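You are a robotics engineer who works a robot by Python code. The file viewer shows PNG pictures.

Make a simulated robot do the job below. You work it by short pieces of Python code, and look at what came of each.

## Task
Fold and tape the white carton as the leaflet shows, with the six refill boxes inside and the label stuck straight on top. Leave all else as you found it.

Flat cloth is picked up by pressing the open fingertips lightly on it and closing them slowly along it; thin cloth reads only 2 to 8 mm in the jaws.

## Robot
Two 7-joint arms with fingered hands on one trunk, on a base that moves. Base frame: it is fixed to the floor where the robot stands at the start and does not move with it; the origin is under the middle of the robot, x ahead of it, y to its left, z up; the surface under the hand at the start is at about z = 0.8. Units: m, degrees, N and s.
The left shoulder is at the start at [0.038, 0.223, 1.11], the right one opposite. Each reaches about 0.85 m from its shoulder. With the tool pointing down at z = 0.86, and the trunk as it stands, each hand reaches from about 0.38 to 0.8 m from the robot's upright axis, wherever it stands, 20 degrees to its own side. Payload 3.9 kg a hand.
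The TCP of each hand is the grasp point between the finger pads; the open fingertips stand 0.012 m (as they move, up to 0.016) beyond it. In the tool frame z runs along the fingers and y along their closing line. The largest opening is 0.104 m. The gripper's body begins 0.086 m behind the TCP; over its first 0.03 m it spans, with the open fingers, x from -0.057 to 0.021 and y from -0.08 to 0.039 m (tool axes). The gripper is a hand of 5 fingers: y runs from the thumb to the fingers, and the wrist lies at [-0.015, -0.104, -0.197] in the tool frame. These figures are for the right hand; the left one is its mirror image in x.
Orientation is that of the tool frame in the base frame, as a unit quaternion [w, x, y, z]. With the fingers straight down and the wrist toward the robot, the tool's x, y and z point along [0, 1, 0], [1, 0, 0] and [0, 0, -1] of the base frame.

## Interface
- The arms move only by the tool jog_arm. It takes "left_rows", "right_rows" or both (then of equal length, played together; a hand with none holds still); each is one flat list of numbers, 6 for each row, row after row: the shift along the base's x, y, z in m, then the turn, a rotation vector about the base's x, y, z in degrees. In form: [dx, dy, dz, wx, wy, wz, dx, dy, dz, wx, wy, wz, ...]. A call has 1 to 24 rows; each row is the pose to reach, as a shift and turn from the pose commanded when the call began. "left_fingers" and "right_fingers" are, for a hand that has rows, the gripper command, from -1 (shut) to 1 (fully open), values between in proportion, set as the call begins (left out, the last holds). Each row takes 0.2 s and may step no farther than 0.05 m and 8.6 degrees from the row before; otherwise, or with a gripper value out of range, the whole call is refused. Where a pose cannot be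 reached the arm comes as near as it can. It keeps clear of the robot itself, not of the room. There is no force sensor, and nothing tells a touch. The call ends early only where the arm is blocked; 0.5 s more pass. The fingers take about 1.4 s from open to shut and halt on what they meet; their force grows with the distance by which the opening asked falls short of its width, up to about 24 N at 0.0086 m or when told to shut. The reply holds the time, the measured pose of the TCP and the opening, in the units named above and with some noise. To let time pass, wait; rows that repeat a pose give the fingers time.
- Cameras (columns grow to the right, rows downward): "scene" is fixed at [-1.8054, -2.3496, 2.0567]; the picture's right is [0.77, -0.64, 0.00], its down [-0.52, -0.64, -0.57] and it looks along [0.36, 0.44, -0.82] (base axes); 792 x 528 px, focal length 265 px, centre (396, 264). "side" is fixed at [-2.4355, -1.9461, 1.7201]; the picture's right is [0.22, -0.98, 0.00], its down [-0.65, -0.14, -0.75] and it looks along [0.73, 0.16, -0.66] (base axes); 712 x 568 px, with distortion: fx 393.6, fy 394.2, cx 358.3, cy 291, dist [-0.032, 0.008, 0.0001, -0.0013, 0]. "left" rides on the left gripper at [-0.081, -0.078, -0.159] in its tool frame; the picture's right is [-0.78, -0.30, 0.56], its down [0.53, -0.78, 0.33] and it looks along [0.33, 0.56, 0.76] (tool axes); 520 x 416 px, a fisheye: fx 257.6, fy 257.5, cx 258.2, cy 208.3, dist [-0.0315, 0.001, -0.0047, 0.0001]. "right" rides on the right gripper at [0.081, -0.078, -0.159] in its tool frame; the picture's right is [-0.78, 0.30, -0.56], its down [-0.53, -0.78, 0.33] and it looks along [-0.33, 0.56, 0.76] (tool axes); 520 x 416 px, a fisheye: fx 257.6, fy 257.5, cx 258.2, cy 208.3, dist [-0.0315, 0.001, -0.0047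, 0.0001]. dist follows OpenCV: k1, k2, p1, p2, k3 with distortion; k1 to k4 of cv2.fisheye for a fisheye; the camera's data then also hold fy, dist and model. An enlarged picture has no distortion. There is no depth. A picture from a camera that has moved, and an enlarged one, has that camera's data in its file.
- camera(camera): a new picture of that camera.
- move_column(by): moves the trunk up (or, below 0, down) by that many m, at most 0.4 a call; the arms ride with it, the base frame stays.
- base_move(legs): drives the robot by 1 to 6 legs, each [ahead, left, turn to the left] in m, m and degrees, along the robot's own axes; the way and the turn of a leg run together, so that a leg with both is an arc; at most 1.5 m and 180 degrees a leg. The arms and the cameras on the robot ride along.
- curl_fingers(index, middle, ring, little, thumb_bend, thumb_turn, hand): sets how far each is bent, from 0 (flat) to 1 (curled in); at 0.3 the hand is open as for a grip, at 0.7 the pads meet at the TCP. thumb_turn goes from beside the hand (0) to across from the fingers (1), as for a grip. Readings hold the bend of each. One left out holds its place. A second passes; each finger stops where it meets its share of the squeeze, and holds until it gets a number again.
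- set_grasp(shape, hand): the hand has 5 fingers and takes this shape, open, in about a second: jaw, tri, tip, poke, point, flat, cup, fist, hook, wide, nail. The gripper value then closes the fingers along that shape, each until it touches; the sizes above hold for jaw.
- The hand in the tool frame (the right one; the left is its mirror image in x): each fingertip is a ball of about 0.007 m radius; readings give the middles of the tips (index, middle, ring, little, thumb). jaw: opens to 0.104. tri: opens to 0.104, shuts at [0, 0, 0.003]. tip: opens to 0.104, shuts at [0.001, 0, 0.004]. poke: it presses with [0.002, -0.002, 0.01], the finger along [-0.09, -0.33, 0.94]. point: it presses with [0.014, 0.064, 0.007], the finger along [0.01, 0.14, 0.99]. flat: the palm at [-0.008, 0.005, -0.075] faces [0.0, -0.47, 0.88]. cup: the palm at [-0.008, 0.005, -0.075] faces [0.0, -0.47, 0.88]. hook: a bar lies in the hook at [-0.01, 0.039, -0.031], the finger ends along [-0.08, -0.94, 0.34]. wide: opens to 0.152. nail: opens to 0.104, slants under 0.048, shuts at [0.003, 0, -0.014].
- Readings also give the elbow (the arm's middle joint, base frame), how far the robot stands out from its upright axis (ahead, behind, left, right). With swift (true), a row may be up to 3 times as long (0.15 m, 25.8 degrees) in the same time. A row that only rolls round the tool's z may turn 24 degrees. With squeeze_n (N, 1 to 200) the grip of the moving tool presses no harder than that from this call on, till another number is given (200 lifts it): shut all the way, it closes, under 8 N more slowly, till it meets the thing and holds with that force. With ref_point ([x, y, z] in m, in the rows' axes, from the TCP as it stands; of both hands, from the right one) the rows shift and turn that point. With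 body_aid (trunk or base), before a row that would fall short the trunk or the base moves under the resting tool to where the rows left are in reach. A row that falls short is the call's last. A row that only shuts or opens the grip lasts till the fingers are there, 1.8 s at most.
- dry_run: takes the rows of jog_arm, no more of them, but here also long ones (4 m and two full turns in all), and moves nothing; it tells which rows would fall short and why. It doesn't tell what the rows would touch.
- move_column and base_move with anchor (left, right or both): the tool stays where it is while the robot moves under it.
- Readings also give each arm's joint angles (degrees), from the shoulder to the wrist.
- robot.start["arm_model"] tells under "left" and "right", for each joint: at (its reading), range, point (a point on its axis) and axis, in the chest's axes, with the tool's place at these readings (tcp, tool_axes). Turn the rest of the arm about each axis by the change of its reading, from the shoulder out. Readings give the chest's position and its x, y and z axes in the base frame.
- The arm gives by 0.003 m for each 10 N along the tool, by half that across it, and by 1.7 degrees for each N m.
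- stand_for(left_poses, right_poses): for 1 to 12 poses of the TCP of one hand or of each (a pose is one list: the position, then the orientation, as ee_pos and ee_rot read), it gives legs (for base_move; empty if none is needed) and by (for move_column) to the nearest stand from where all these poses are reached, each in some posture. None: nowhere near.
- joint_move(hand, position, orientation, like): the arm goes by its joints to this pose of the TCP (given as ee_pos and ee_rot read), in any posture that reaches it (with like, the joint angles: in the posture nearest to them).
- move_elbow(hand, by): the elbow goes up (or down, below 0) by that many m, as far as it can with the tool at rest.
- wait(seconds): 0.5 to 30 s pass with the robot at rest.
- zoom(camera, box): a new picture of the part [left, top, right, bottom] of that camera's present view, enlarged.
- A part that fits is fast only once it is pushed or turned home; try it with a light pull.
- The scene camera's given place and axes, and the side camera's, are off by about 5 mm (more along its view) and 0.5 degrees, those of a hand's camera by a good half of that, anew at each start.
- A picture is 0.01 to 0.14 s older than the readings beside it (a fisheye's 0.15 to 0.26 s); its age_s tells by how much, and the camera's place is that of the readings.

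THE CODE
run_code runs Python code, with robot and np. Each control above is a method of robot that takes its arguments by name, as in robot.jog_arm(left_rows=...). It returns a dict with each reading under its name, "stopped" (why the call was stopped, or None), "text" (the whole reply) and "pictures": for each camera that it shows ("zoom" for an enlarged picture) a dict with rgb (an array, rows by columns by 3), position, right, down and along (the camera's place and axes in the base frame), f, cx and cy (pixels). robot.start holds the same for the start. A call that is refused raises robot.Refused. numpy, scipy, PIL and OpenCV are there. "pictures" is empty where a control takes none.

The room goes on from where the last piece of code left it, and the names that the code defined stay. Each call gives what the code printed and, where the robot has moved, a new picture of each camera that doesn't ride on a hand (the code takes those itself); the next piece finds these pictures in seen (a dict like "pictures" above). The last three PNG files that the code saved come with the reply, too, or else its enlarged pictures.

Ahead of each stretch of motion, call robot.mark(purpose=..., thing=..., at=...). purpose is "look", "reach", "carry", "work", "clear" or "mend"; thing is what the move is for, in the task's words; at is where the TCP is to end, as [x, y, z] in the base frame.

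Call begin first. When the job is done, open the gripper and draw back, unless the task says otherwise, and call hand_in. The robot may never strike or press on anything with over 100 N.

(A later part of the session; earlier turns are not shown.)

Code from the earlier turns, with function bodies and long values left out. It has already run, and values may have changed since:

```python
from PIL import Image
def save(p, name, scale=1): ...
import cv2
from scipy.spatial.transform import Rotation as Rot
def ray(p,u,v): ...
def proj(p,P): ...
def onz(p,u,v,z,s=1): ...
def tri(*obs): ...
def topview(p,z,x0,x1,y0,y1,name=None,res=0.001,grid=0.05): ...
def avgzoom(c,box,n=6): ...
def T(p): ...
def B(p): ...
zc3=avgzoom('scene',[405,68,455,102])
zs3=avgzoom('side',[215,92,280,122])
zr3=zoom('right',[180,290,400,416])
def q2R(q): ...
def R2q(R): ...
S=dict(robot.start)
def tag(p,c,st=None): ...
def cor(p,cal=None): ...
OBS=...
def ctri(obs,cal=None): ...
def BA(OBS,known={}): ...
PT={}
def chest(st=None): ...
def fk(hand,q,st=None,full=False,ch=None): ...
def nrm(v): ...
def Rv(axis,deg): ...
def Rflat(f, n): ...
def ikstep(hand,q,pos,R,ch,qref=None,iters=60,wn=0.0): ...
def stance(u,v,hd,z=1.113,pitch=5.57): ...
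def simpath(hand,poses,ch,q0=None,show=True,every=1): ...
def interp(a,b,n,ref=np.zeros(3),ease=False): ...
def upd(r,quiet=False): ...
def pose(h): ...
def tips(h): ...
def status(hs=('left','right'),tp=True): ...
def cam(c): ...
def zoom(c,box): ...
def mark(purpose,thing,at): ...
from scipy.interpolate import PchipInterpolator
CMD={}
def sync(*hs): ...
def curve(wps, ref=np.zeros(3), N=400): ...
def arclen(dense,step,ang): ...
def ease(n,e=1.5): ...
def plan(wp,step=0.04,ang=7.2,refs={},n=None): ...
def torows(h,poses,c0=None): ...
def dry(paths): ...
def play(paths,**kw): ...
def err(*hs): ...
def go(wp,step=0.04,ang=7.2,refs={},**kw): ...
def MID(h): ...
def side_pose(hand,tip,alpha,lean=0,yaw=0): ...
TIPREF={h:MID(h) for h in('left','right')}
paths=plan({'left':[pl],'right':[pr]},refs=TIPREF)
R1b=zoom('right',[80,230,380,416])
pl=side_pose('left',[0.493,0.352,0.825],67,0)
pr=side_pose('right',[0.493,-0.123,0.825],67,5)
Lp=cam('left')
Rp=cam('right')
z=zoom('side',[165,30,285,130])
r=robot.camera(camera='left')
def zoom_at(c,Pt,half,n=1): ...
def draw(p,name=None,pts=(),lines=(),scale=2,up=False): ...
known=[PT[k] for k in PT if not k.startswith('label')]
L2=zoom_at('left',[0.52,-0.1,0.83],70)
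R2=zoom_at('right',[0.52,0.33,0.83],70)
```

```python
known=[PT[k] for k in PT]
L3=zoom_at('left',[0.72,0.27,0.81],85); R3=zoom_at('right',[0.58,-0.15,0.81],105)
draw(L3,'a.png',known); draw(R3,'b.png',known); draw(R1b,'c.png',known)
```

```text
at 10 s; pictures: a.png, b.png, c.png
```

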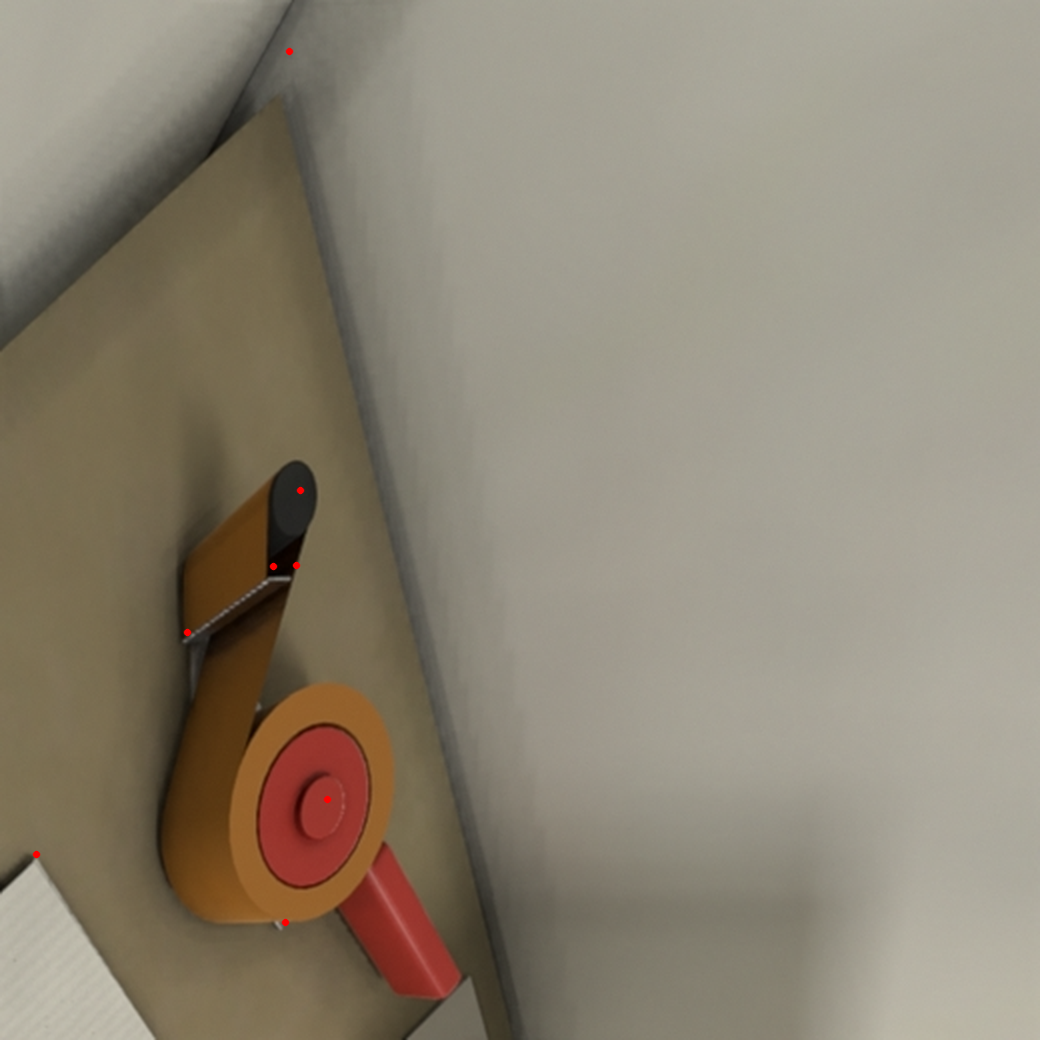

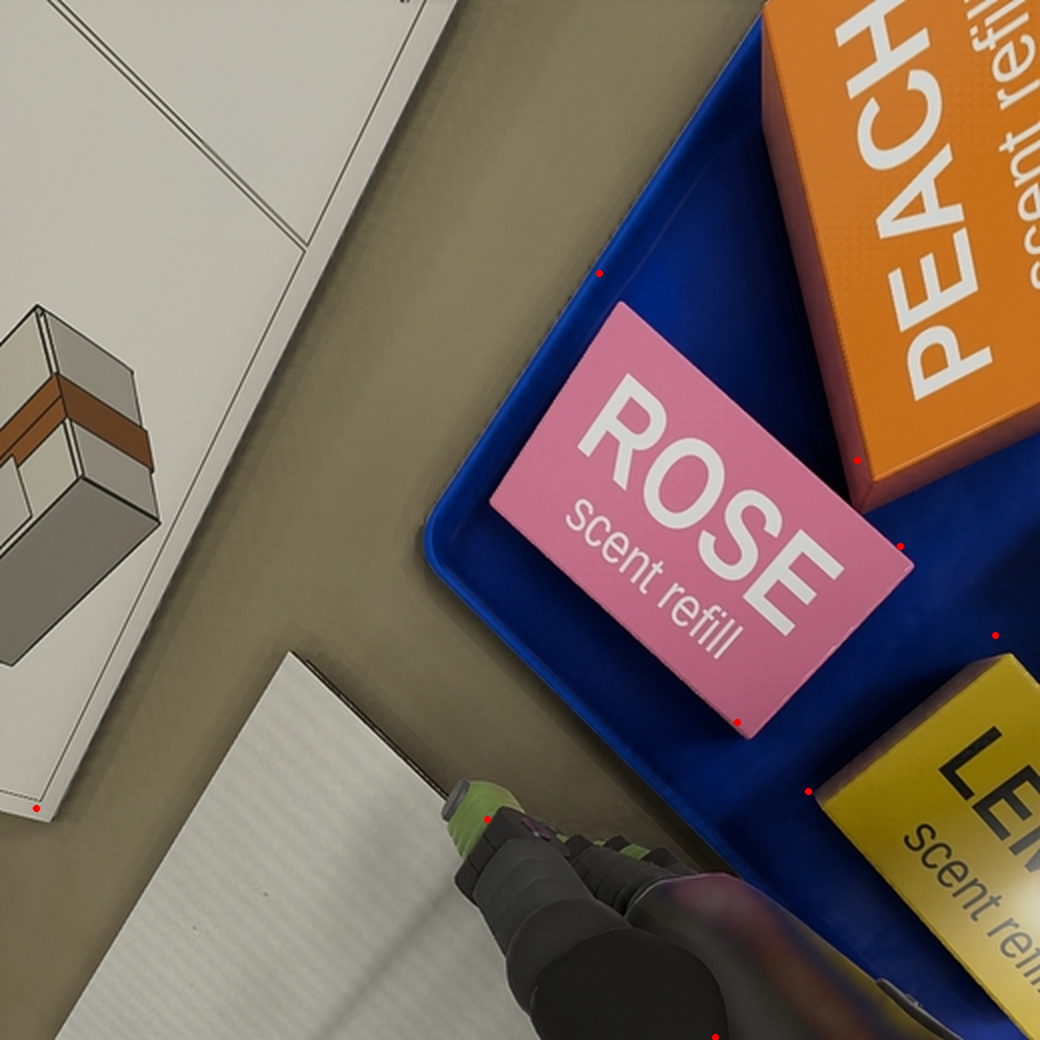

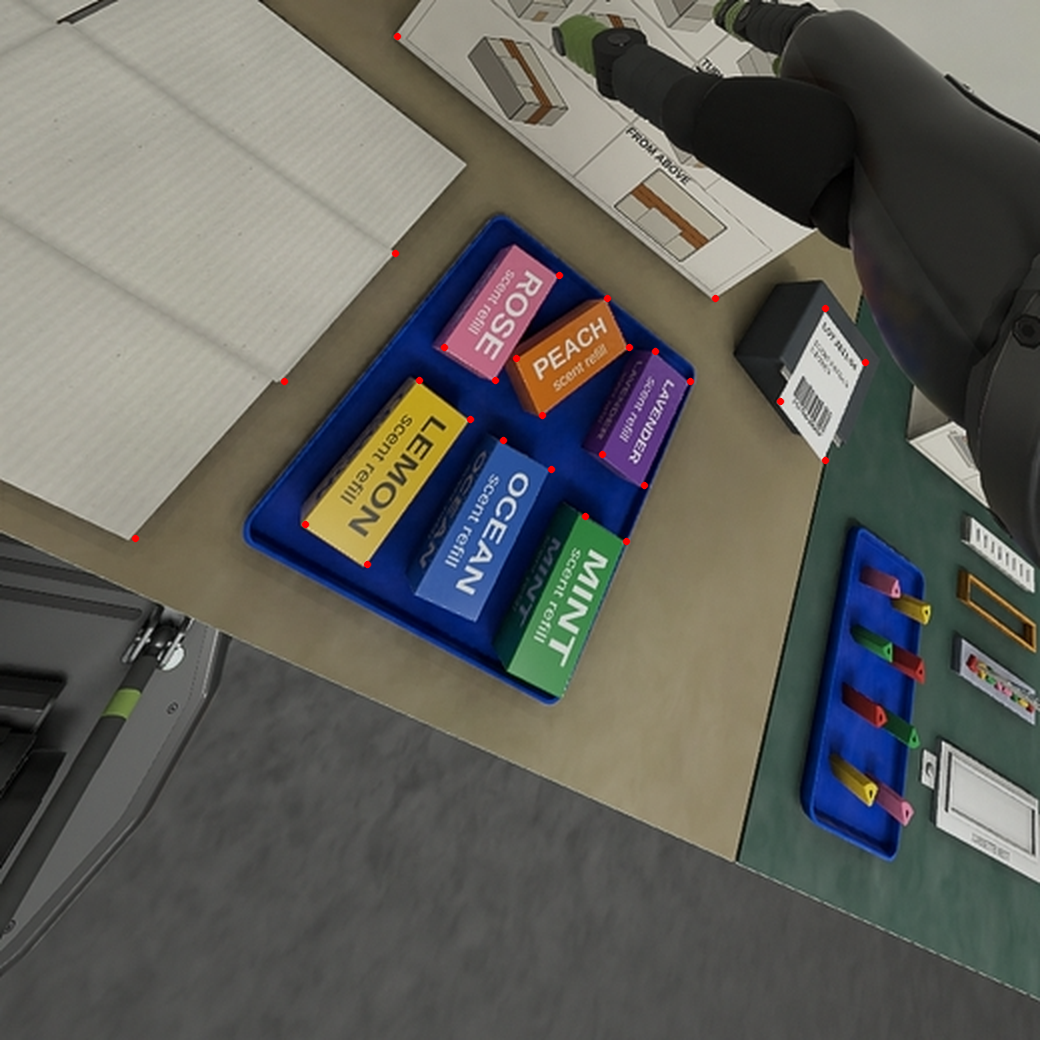

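```python
OBS.pop('tablecorner')
def add(p,d,s=2):
    for k,(u,v) in d.items(): OBS.setdefault(k,[]).append((p,u,v,s))
add(L3,{'roller':(294,501),'bladetip_top':(269,579),'bladebase_top':(291,579),'bladetip_bot':(184,641),'hub':(323,806),'platecorner':(281,927),'farleft':(37,859)})
add(R3,{'rose_fr':(622,302),'rose_nr':(914,567),'rose_nl':(751,739),'rose_fl':(490,500),'peach_nl':(873,483),'lemon_fl':(820,803),'lemon_fr':(1011,653),'leaflet_corner':(51,822),'farright':(289,652)})
add(R1b,{'rose_fr':(559,276),'rose_nr':(494,380),'rose_nl':(443,348),'rose_fl':(513,246),'lemon_nl':(303,526),'lemon_nr':(365,566),'lemon_fr':(470,420),'lemon_fl':(418,380),'lav_nr':(644,487),'lav_fr':(690,382),'label_nl':(779,402),'label_nr':(825,461),'label_fr':(866,362),'label_fl':(826,308),'leaflet_corner':(395,36),'leaflet_corner_R':(715,298),'farright':(467,165),'nearright':(132,541),'right_crease_far':(394,255),'right_crease_near':(282,384),'mint_fr':(626,543),'mint_nr':(562,699),'mint_nl':(505,670),'ocean_nr':(473,620),'ocean_nl':(418,596),'ocean_fr':(549,470),'ocean_fl':(503,441)})
add(zs3,{'mint_nl':(465,635),'mint_nr':(566,660),'ocean_nl':(313,583),'ocean_nr':(417,606)})
add(zc3,{'farright':(1126,594),'rose_fl':(1129,603)},1.8)
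add(L2,{'farright':(423,133),'nearright':(43,517),'right_crease_near':(169,395),'right_crease_far':(303,255),'leaflet_corner_R':(611,293),'lemon_nr':(228,587),'lemon_nl':(195,557),'rose_fr':(495,322),'rose_fl':(468,290),'lav_fr':(567,436),'label_nl':(681,502),'label_nr':(685,553),'label_fl':(808,394),'label_fr':(806,457)})
add(R2,{'farleft':(587,152),'nearleft':(996,557),'left_crease_far':(718,287),'left_crease_near':(858,426),'roller':(230,25)})
BA(OBS)
for k,v in OBS.items():
    X,e=ctri(v); PT[k]=T(X); print(k,T(X),max(e))
```

```text
left [-0.1523 -0.1658  0.0796] [ 0.     -0.0024  0.0001]
right [-0.0613 -0.0011  0.3317] [ 0.0055 -0.008  -0.0023]
side [ 0.2192 -0.0216  0.1706] [-0.0018  0.0023 -0.0047]
scene [-0.1719 -0.2413 -0.132 ] [ 0.0007  0.     -0.0056]
farleft [0.6248 0.3305 0.8068] 0.0015
nearleft [0.3493 0.332  0.8065] 0.0009
left_crease_far [0.5355 0.3346 0.8059] 0.0028
left_crease_near [0.4404 0.3349 0.8059] 0.002
slot_far_end_L [0.6229 0.1584 0.8136] 0.0023
slot_far_end_R [0.6274 0.1515 0.8131] 0.0026
slot_near_endL [0.3492 0.1584 0.8121] 0.0012
nearright [ 0.345  -0.1008  0.8126] 0.0013
right_crease_far [ 0.5365 -0.1055  0.8099] 0.0019
right_crease_near [ 0.4353 -0.1059  0.8114] 0.0008
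leaflet_corner [0.6821 0.0221 0.8047] 0.0015
leaflet_corner_R [ 0.6812 -0.3983  0.805 ] 0.0008
hub [0.7406 0.2602 0.8569] 0.0004
roller [0.7802 0.3733 0.8551] 0.0007
platecorner [0.7409 0.1847 0.803 ] 0.0009
bladetip_top [0.7578 0.3581 0.8538] 0.0005
bladebase_top [0.7679 0.3516 0.8542] 0.0005
bladetip_bot [0.7577 0.3578 0.8037] 0.0005
lemon_nl [ 0.3862 -0.1688  0.8408] 0.0007
lemon_nr [ 0.383  -0.2153  0.8403] 0.0004
lemon_fr [ 0.4716 -0.2222  0.8411] 0.0012
lemon_fl [ 0.4752 -0.1749  0.8402] 0.0011
rose_nl [ 0.4994 -0.1754  0.8416] 0.0006
rose_nr [ 0.5001 -0.2218  0.8414] 0.0013
rose_fr [ 0.5899 -0.2212  0.8407] 0.001
lav_nl [ 0.4985 -0.3311  0.8418] 0.0012
lav_nr [ 0.4963 -0.3799  0.841 ] 0.0018
lav_fr [ 0.5848 -0.3841  0.8409] 0.0007
lav_fl [ 0.5872 -0.3368  0.8404] 0.0007
peach_nl [ 0.5196 -0.2279  0.841 ] 0.001
peach_nr [ 0.4981 -0.2689  0.8417] 0.0013
peach_fr [ 0.5771 -0.3116  0.8406] 0.0003
peach_fl [ 0.5988 -0.2704  0.8407] 0.0005
ocean_fr [ 0.4723 -0.2976  0.8401] 0.0008
ocean_fl [ 0.4717 -0.252   0.8406] 0.0011
mint_fr [ 0.459  -0.3841  0.8408] 0.0005
mint_fl [ 0.459  -0.3405  0.8421] 0.0011
label_nl [ 0.6095 -0.4634  0.8738] 0.0017
label_nr [ 0.5918 -0.5369  0.8735] 0.0012
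label_fr [ 0.702  -0.5643  0.8751] 0.0023
label_fl [ 0.7214 -0.4891  0.8746] 0.002
rose_fl [ 0.5883 -0.1743  0.8412] 0.0018
farright [ 0.6276 -0.1015  0.8119] 0.001
mint_nr [ 0.3696 -0.3833  0.8406] 0.0003
mint_nl [ 0.3704 -0.335   0.8401] 0.001
ocean_nr [ 0.384  -0.2981  0.8398] 0.001
ocean_nl [ 0.3813 -0.2547  0.841 ] 0.0007
at 10 s; pictures: none, as the robot has not moved
```

```python
sync()
def shift(h,d,R=None): return (CMD[h][0]+np.array(d,float), CMD[h][1] if R is None else R@CMD[h][1])
tl=tips('left')[1:3].mean(0); tr=tips('right')[1:3].mean(0)
go({'left':[shift('left',np.array([0.488,0.348,0.803])-tl)],'right':[shift('right',np.array([0.488,-0.120,0.803])-tr)]},step=0.01)
status(); err()
```

```text
NOTE ["left joints allow a turn about the tool's z of: [120.0, -80.0]", "right joints allow a turn about the tool's z of: [360.0, -30.0]"]
left tcp [0.476  0.282  0.8884] q [ 28  22   7  83  48 -98  73] elbow [0.12  0.298 0.955] bend [0.01, 0.0, 0.0, 0.01, 0.7, 0.0] w 0.0001
   tips [[0.5157, 0.3451, 0.828], [0.5013, 0.3501, 0.8081], [0.4764, 0.3499, 0.8084], [0.4456, 0.35, 0.8222], [0.5241, 0.3499, 0.8807]]
right tcp [ 0.4757 -0.0625  0.8943] q [  37   43  -56  114 -136   62  -25] elbow [ 0.258 -0.468  1.018] bend [0.01, 0.0, 0.0, 0.01, 0.7, 0.0] w 0.0
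   tips [[0.5141, -0.12, 0.8277], [0.501, -0.1227, 0.8081], [0.4757, -0.1229, 0.8082], [0.4435, -0.1241, 0.8219], [0.5229, -0.1294, 0.8804]]
t 11.0 robot [ 0.015 -0.074] 10.1 chest [-0.013 -0.078  1.216] pitch 0.8 [-0.329, 0.062]
left dev mm [-0.9  0.8  3.9] deg [ 0.86 -0.52  0.16]
right dev mm [-0.9 -2.4  3.2] deg [-0.44 -0.34 -0.13]
at 11 s; pictures: scene, side
```

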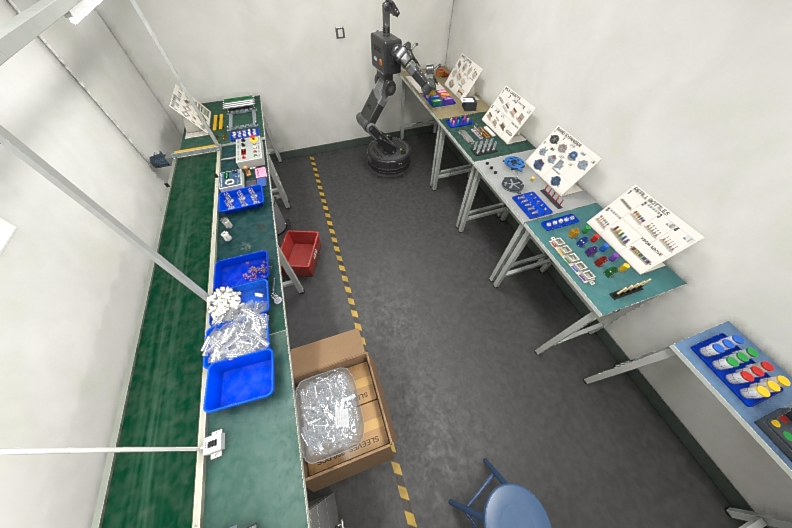

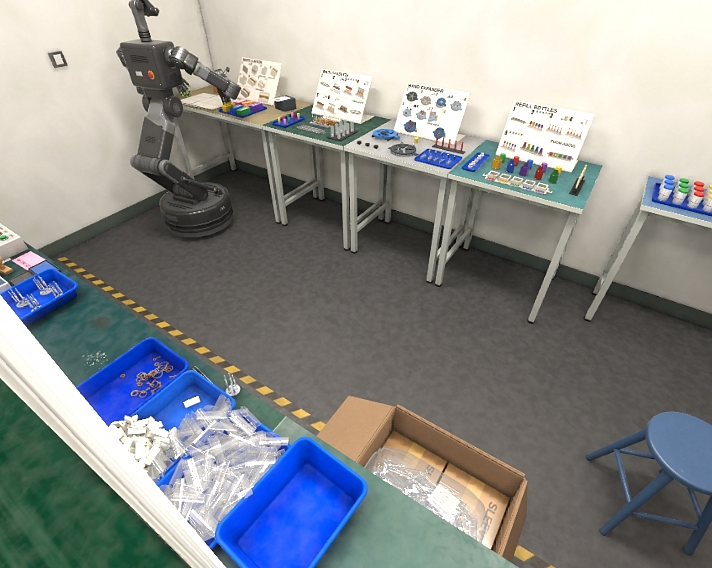

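```python
ZT=0.800
def tipcmd(h): return CMD[h][0]+CMD[h][1]@MID(h)
print(tipcmd('left'),tipcmd('right'))
cl,cr=CMD['left'],CMD['right']
def sh(c,d): return (c[0]+np.array(d,float),c[1])
mark('work','white carton',cr[0]+[0,0.02,0.03])
Lw=[[0,-0.003,0.0045],[0,-0.007,0.005],[0,-0.009,0.005],[0,-0.009,0.005],[0,-0.009,0.005],[0,-0.009,0.005],[0,-0.009,0.005]]
Rw=[[0,0.003,0.0045],[0,0.007,0.005],[0,0.011,0.006],[0,0.013,0.011],[0,0.015,0.018],[0,0.017,0.026],[0,0.019,0.034]]
play({'left':[sh(cl,d) for d in Lw],'right':[sh(cr,d) for d in Rw]})
status(); err()
def both(name='a.png',s=1.5):
    global Lp,Rp
    Lp=cam('left'); Rp=cam('right')
    Image.fromarray(np.hstack([Lp['rgb'],Rp['rgb']])).resize((int(1040*s),int(416*s)),Image.LANCZOS).save(name)
z=zoom('side',[172,80,242,125]); save(z,'b.png',1.5)
```

```text
[0.488  0.3462 0.8031] [ 0.488  -0.1177  0.8045]
NOTE ["left joints allow a turn about the tool's z of: [130.0, -80.0]", "right joints allow a turn about the tool's z of: [360.0, -30.0]"]
left tcp [0.475  0.2735 0.8902] q [ 28  21   7  84  48 -99  74] elbow [0.122 0.294 0.952] bend [0.01, 0.0, 0.0, 0.01, 0.7, 0.0] w 0.0001
   tips [[0.5144, 0.3363, 0.8293], [0.4976, 0.3414, 0.8092], [0.4739, 0.342, 0.8096], [0.4442, 0.3411, 0.8239], [0.523, 0.3414, 0.8819]]
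right tcp [ 0.4777 -0.0418  0.9261] q [  41   40  -55  116 -134   67  -23] elbow [ 0.273 -0.457  1.021] bend [0.01, 0.0, 0.0, 0.01, 0.7, 0.0] w 0.0
   tips [[0.5157, -0.0988, 0.8588], [0.4997, -0.1011, 0.8388], [0.4771, -0.1, 0.8387], [0.4451, -0.1028, 0.8533], [0.5247, -0.1086, 0.9113]]
t 13.0 robot [ 0.016 -0.074] 10.1 chest [-0.011 -0.077  1.215] pitch 0.9 [-0.329, 0.062]
left dev mm [-1.9  1.3  0.7] deg [ 0.59 -0.23  0.21]
right dev mm [ 1.  -0.7  1. ] deg [ 0.04 -0.03 -0.15]
at 13 s; pictures: scene, side, b.png
```

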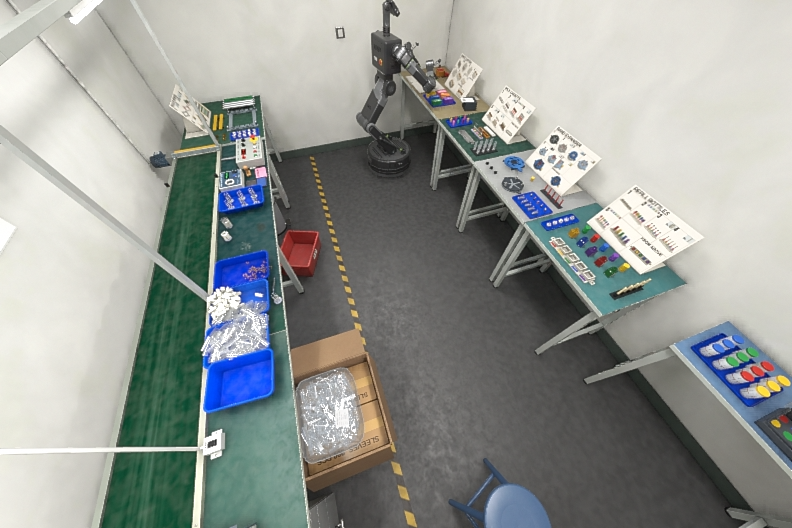

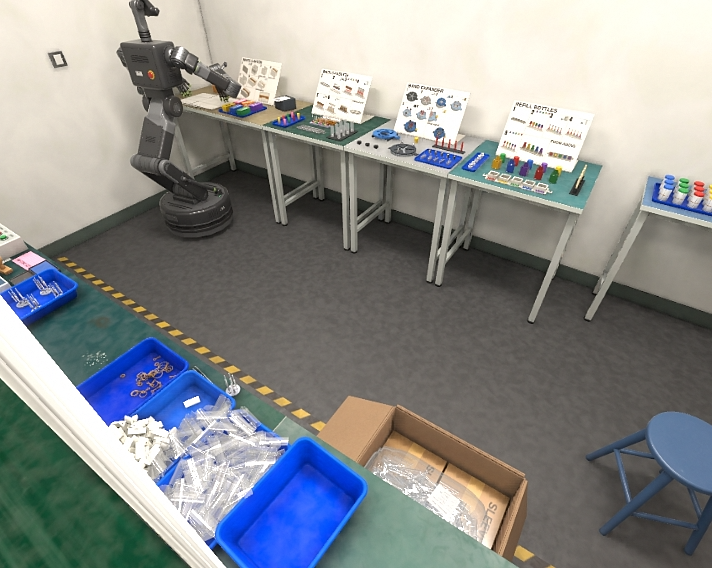

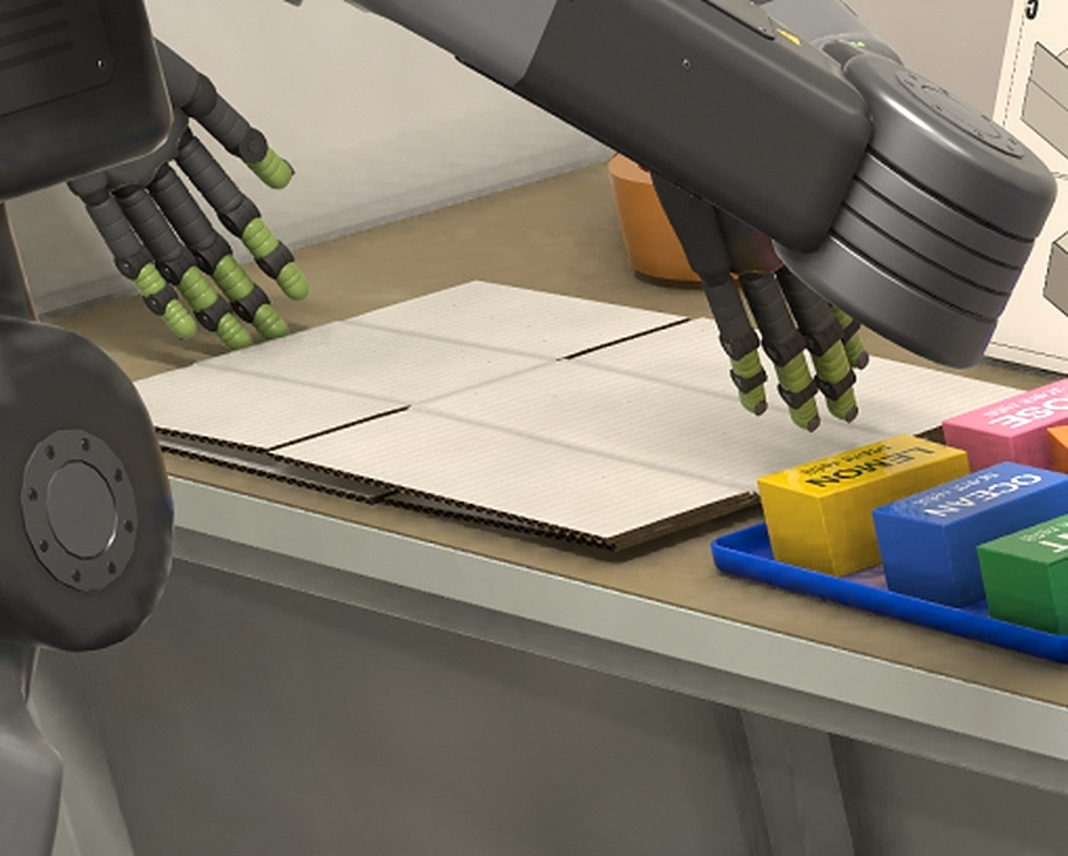

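```python
known=[PT[k] for k in ('farleft','nearleft','left_crease_far','left_crease_near','nearright','farright','right_crease_far','right_crease_near','slot_far_end_L','slot_far_end_R','slot_near_endL')]
L4=zoom_at('left',[0.48,-0.1,0.81],45); R4=zoom_at('right',[0.48,0.33,0.81],45)
draw(L4,'a.png',list(tips('right'))+known); draw(R4,'b.png',list(tips('left'))+known)
z=zoom_at('scene',[0.45,-0.1,0.81],11,6); draw(z,'c.png',list(tips('right'))+known,scale=1.5)
```

```text
at 13 s; pictures: a.png, b.png, c.png
```

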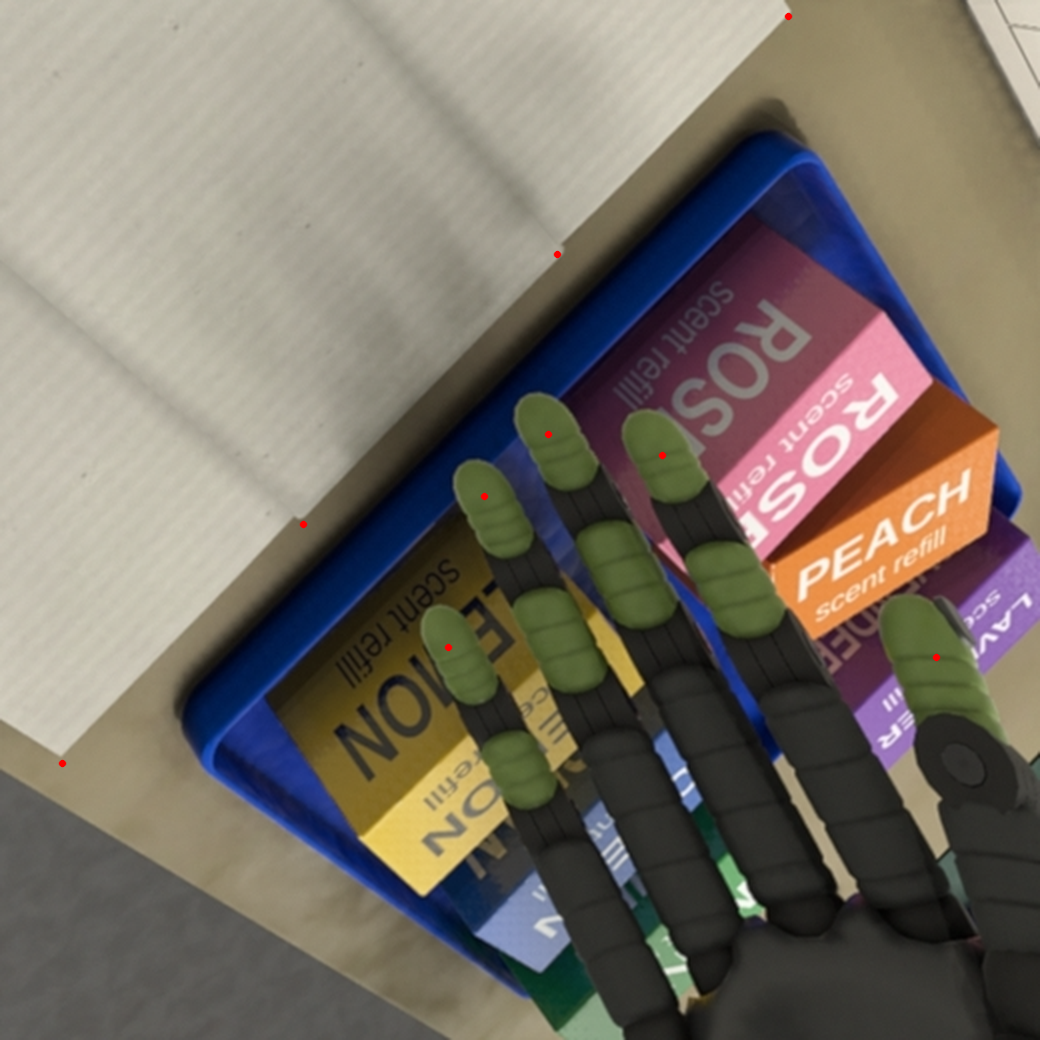

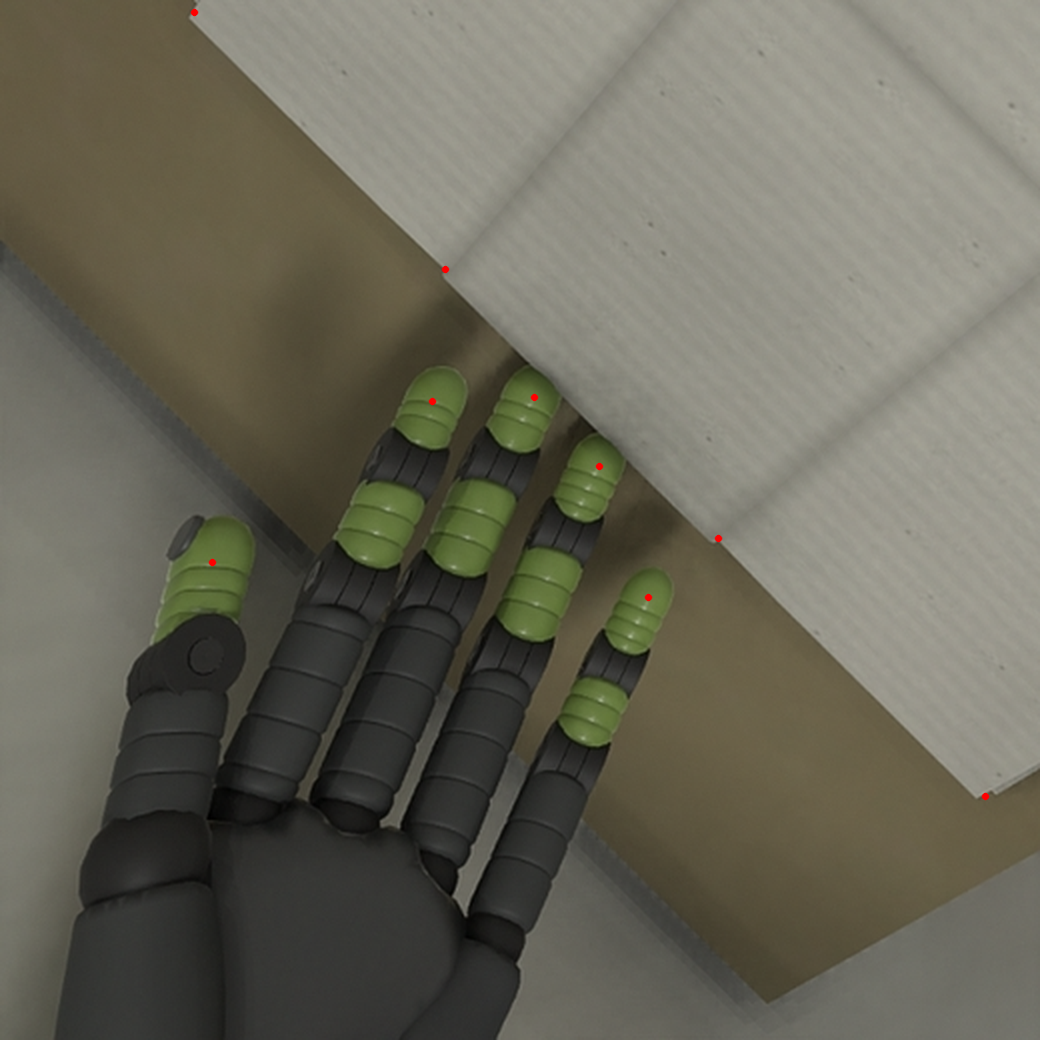

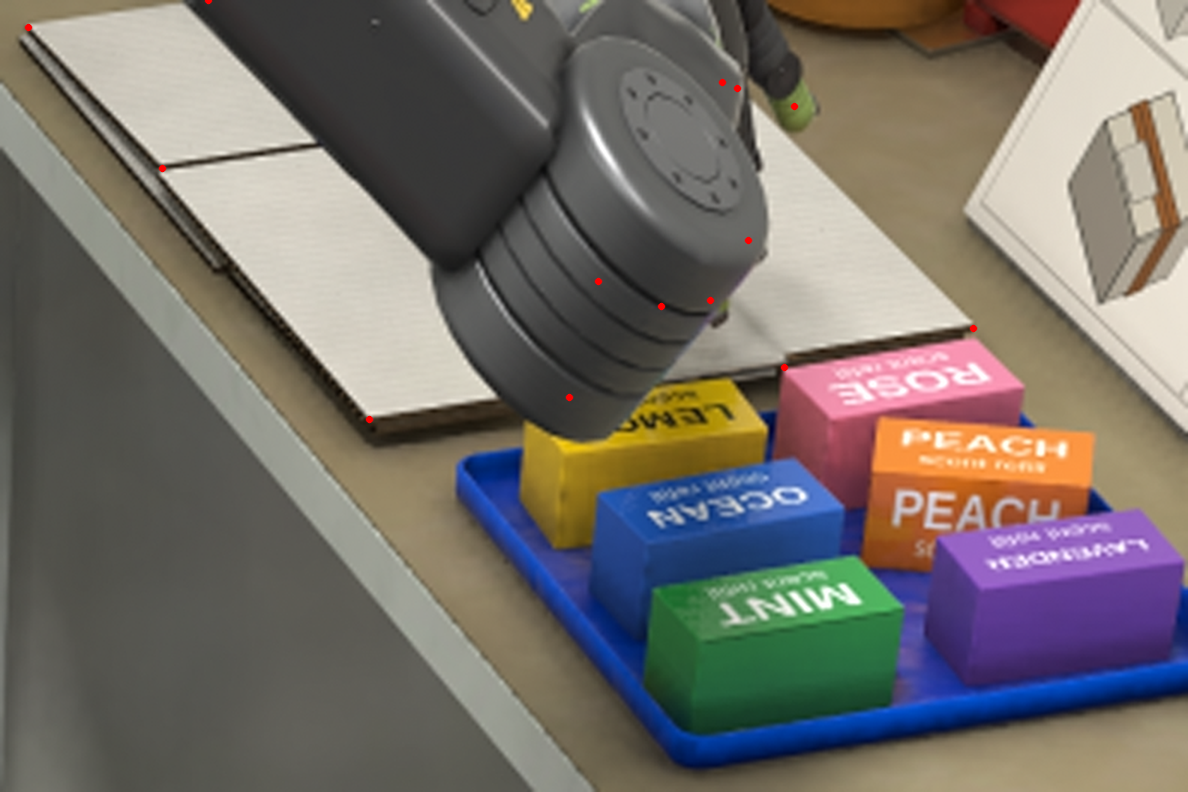

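```python
mark('mend','white carton',cr[0]+[0,0.02,0.004])
Rw=[[0,0.008,0.030],[0,0.002,0.020],[0,0.002,0.008],[0,0.003,0.004],[0,0.007,0.0035],[0,0.012,0.0035],[0,0.017,0.0035],[0,0.021,0.0035]]
Lw=[[0,-0.009,0.0035]]*len(Rw)
play({'left':[sh(cl,d) for d in Lw],'right':[sh(cr,d) for d in Rw]})
status(); err()
z=zoom('side',[172,80,242,125]); save(z,'b.png',1.2)
```

```text
NOTE ["left joints allow a turn about the tool's z of: [130.0, -80.0]", "right joints allow a turn about the tool's z of: [360.0, -30.0]"]
left tcp [0.4756 0.2735 0.8897] q [ 28  21   7  84  48 -99  74] elbow [0.122 0.296 0.954] bend [0.01, 0.0, 0.0, 0.01, 0.7, 0.0] w 0.0001
   tips [[0.5137, 0.3376, 0.827], [0.498, 0.3443, 0.8088], [0.4739, 0.3427, 0.8077], [0.4442, 0.3413, 0.8238], [0.5234, 0.3415, 0.8813]]
right tcp [ 0.477  -0.0435  0.8958] q [  38   39  -56  114 -138   65  -24] elbow [ 0.267 -0.45   1.013] bend [0.01, 0.0, 0.0, 0.01, 0.7, 0.0] w 0.0
   tips [[0.5151, -0.1011, 0.8291], [0.501, -0.1072, 0.8089], [0.4757, -0.1068, 0.809], [0.4444, -0.1057, 0.824], [0.5239, -0.1108, 0.8824]]
t 15.1 robot [ 0.016 -0.074] 10.1 chest [-0.011 -0.079  1.215] pitch 0.9 [-0.329, 0.062]
left dev mm [-1.3  1.3  1.7] deg [0.77 0.11 0.32]
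right dev mm [ 0.4 -4.5  1.2] deg [-1.01 -0.2  -0.37]
at 15 s; pictures: scene, side, b.png
```

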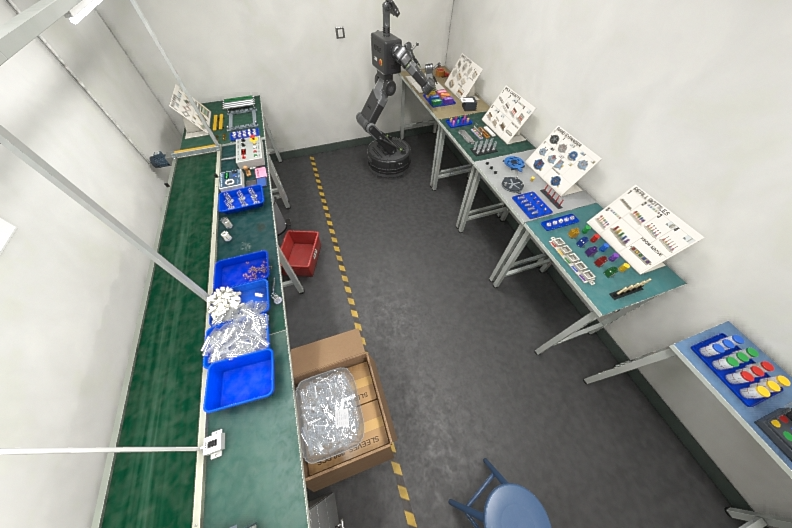

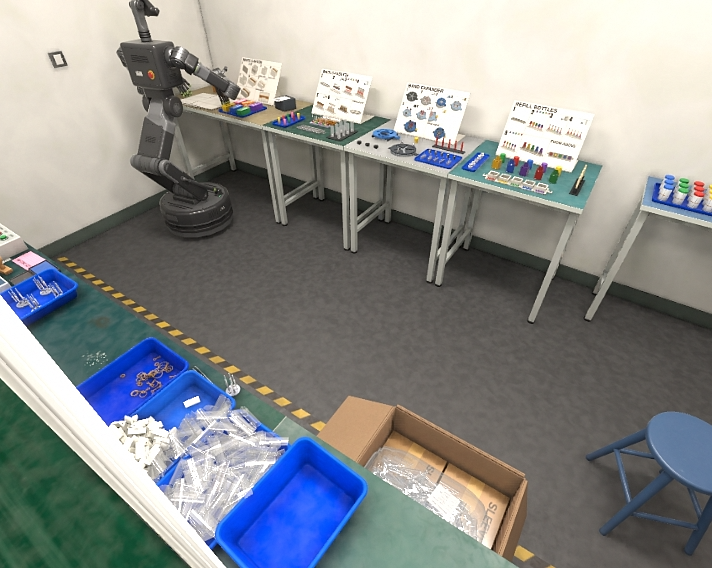

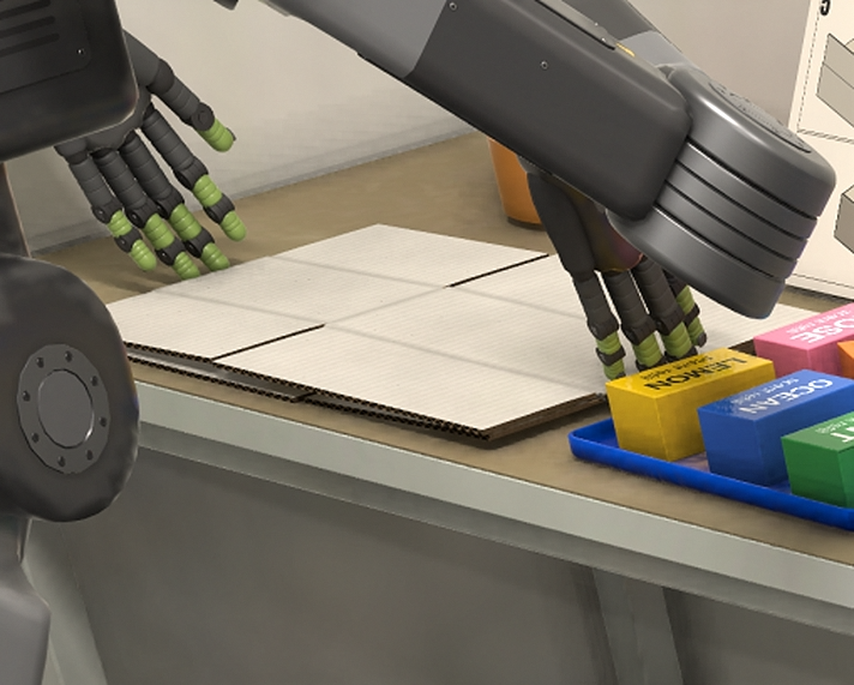

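```python
L4=zoom_at('left',[0.48,-0.1,0.81],35); R4=zoom_at('right',[0.48,0.33,0.81],35)
a=draw(L4,None,list(tips('right'))+known,scale=1.4); b=draw(R4,None,list(tips('left'))+known,scale=1.4)
Image.fromarray(np.hstack([a,b])).save('a.png')
z=zoom_at('side',[0.38,-0.03,0.81],14,4); draw(z,'c.png',list(tips('right'))+known,scale=1.3)
```

```text
at 15 s; pictures: a.png, c.png
```

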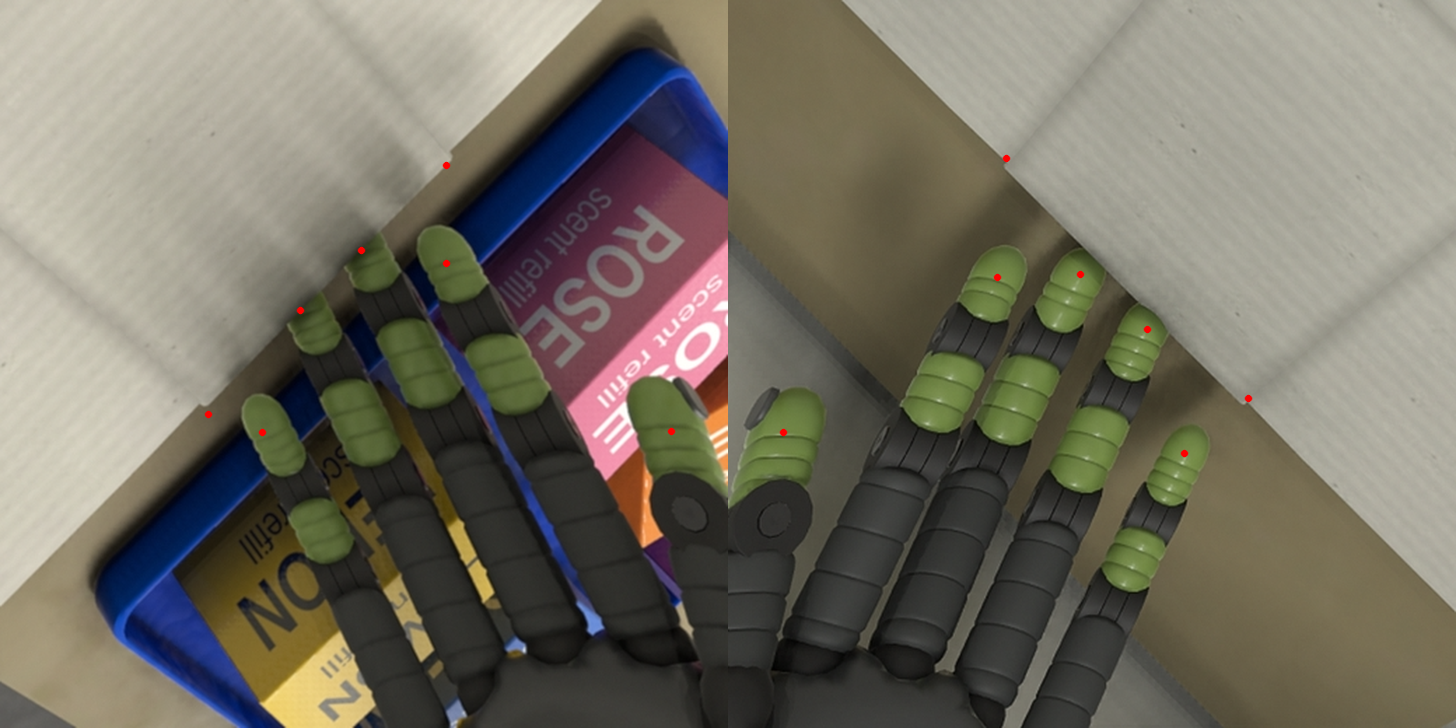

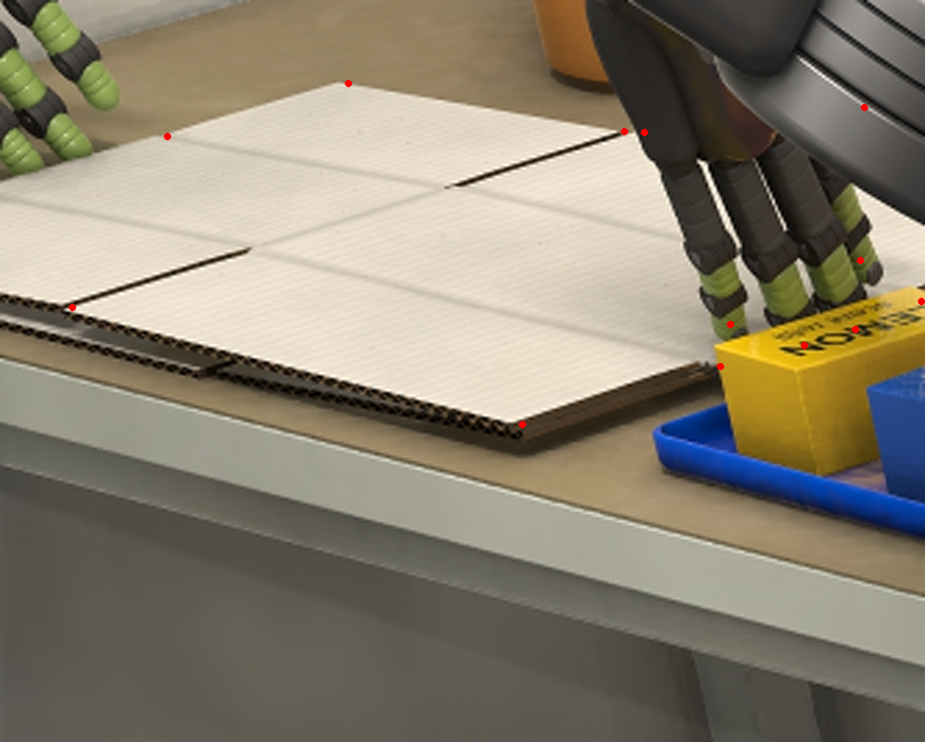

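```python
mark('work','white carton',cr[0]+[0,0.03,0.035])
Rw=[[0,0.024,0.005],[0,0.026,0.009],[0,0.027,0.015],[0,0.028,0.022],[0,0.030,0.030]]
Lw=[[0,-0.010,0.0035]]*len(Rw)
play({'left':[sh(cl,d) for d in Lw],'right':[sh(cr,d) for d in Rw]})
status(); err()
z=zoom('side',[172,80,242,125]); save(z,'b.png',1.2)
```

```text
NOTE ["left joints allow a turn about the tool's z of: [130.0, -80.0]", "right joints allow a turn about the tool's z of: [360.0, -30.0]"]
left tcp [0.4759 0.2765 0.8886] q [ 28  22   7  84  47 -98  74] elbow [0.122 0.296 0.953] bend [0.01, 0.0, 0.0, 0.01, 0.7, 0.0] w 0.0001
   tips [[0.5155, 0.3414, 0.8275], [0.501, 0.3485, 0.8084], [0.4753, 0.3482, 0.8089], [0.4449, 0.3452, 0.8234], [0.5238, 0.3446, 0.8813]]
right tcp [ 0.477  -0.0369  0.9201] q [  41   38  -56  115 -136   69  -22] elbow [ 0.278 -0.446  1.02 ] bend [0.01, 0.0, 0.0, 0.01, 0.7, 0.0] w 0.0
   tips [[0.5148, -0.0953, 0.8539], [0.4997, -0.1006, 0.834], [0.4749, -0.1, 0.8344], [0.444, -0.0999, 0.8492], [0.5238, -0.1043, 0.9072]]
t 16.8 robot [ 0.016 -0.074] 10.1 chest [-0.012 -0.077  1.216] pitch 0.9 [-0.329, 0.062]
left dev mm [-1.   5.3  0.6] deg [ 1.51 -0.13  0.29]
right dev mm [ 0.4 -6.9 -1. ] deg [-1.64  0.05 -0.39]
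at 17 s; pictures: scene, side, b.png
```

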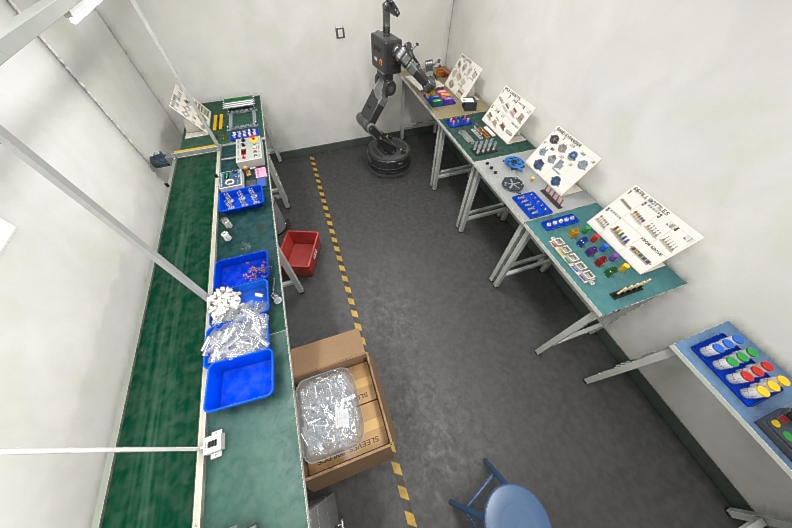

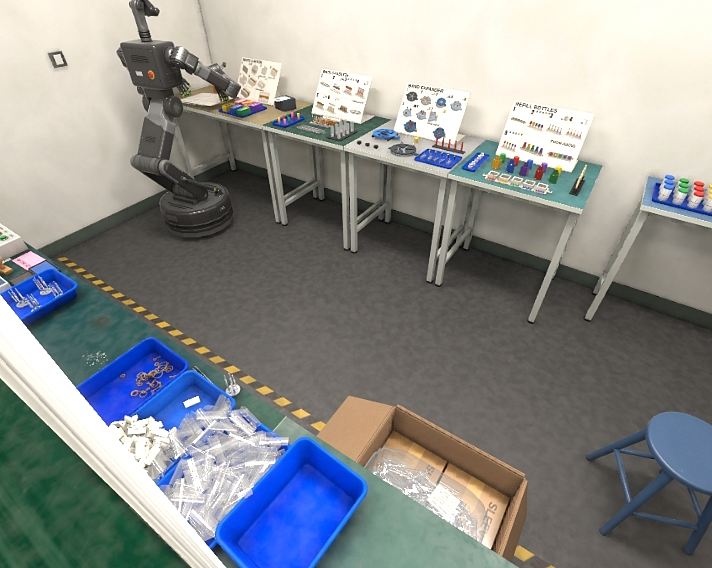

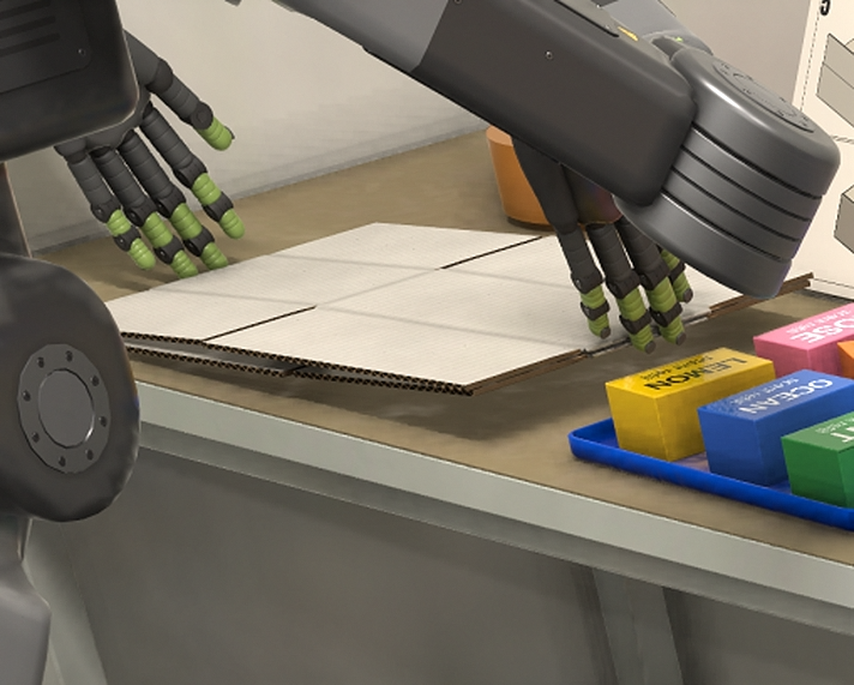

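```python
Rw=[[0,0.034,0.037],[0,0.039,0.044],[0,0.044,0.051],[0,0.049,0.058]]
Lw=[[0,-0.011,0.0035],[0,-0.012,0.0035],[0,-0.013,0.0035],[0,-0.014,0.0035]]
play({'left':[sh(cl,d) for d in Lw],'right':[sh(cr,d) for d in Rw]})
status(); err()
z=zoom('side',[172,75,242,120]); save(z,'b.png',1.2)
```

```text
NOTE ["left joints allow a turn about the tool's z of: [130.0, -80.0]", "right joints allow a turn about the tool's z of: [360.0, -30.0]"]
left tcp [0.476  0.2764 0.8914] q [ 28  22   6  85  46 -98  75] elbow [0.12  0.298 0.953] bend [0.01, 0.0, 0.0, 0.01, 0.7, 0.0] w 0.0001
   tips [[0.5154, 0.3431, 0.8331], [0.4993, 0.35, 0.813], [0.4764, 0.3497, 0.8127], [0.4448, 0.3464, 0.8277], [0.5236, 0.3448, 0.8858]]
right tcp [ 0.4781 -0.0214  0.9488] q [  45   35  -56  116 -136   76  -20] elbow [ 0.297 -0.424  1.024] bend [0.01, 0.0, 0.0, 0.01, 0.7, 0.0] w 0.0
   tips [[0.5161, -0.0826, 0.884], [0.5007, -0.0893, 0.864], [0.4772, -0.0888, 0.8643], [0.4449, -0.0855, 0.8791], [0.5245, -0.0892, 0.9373]]
t 18.1 robot [ 0.016 -0.074] 10.1 chest [-0.012 -0.077  1.216] pitch 0.9 [-0.329, 0.062]
left dev mm [-0.9  9.3  3.4] deg [ 2.83 -0.32  0.52]
right dev mm [  1.5 -10.3  -0.3] deg [-2.79  0.   -0.68]
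at 18 s; pictures: scene, side, b.png
```

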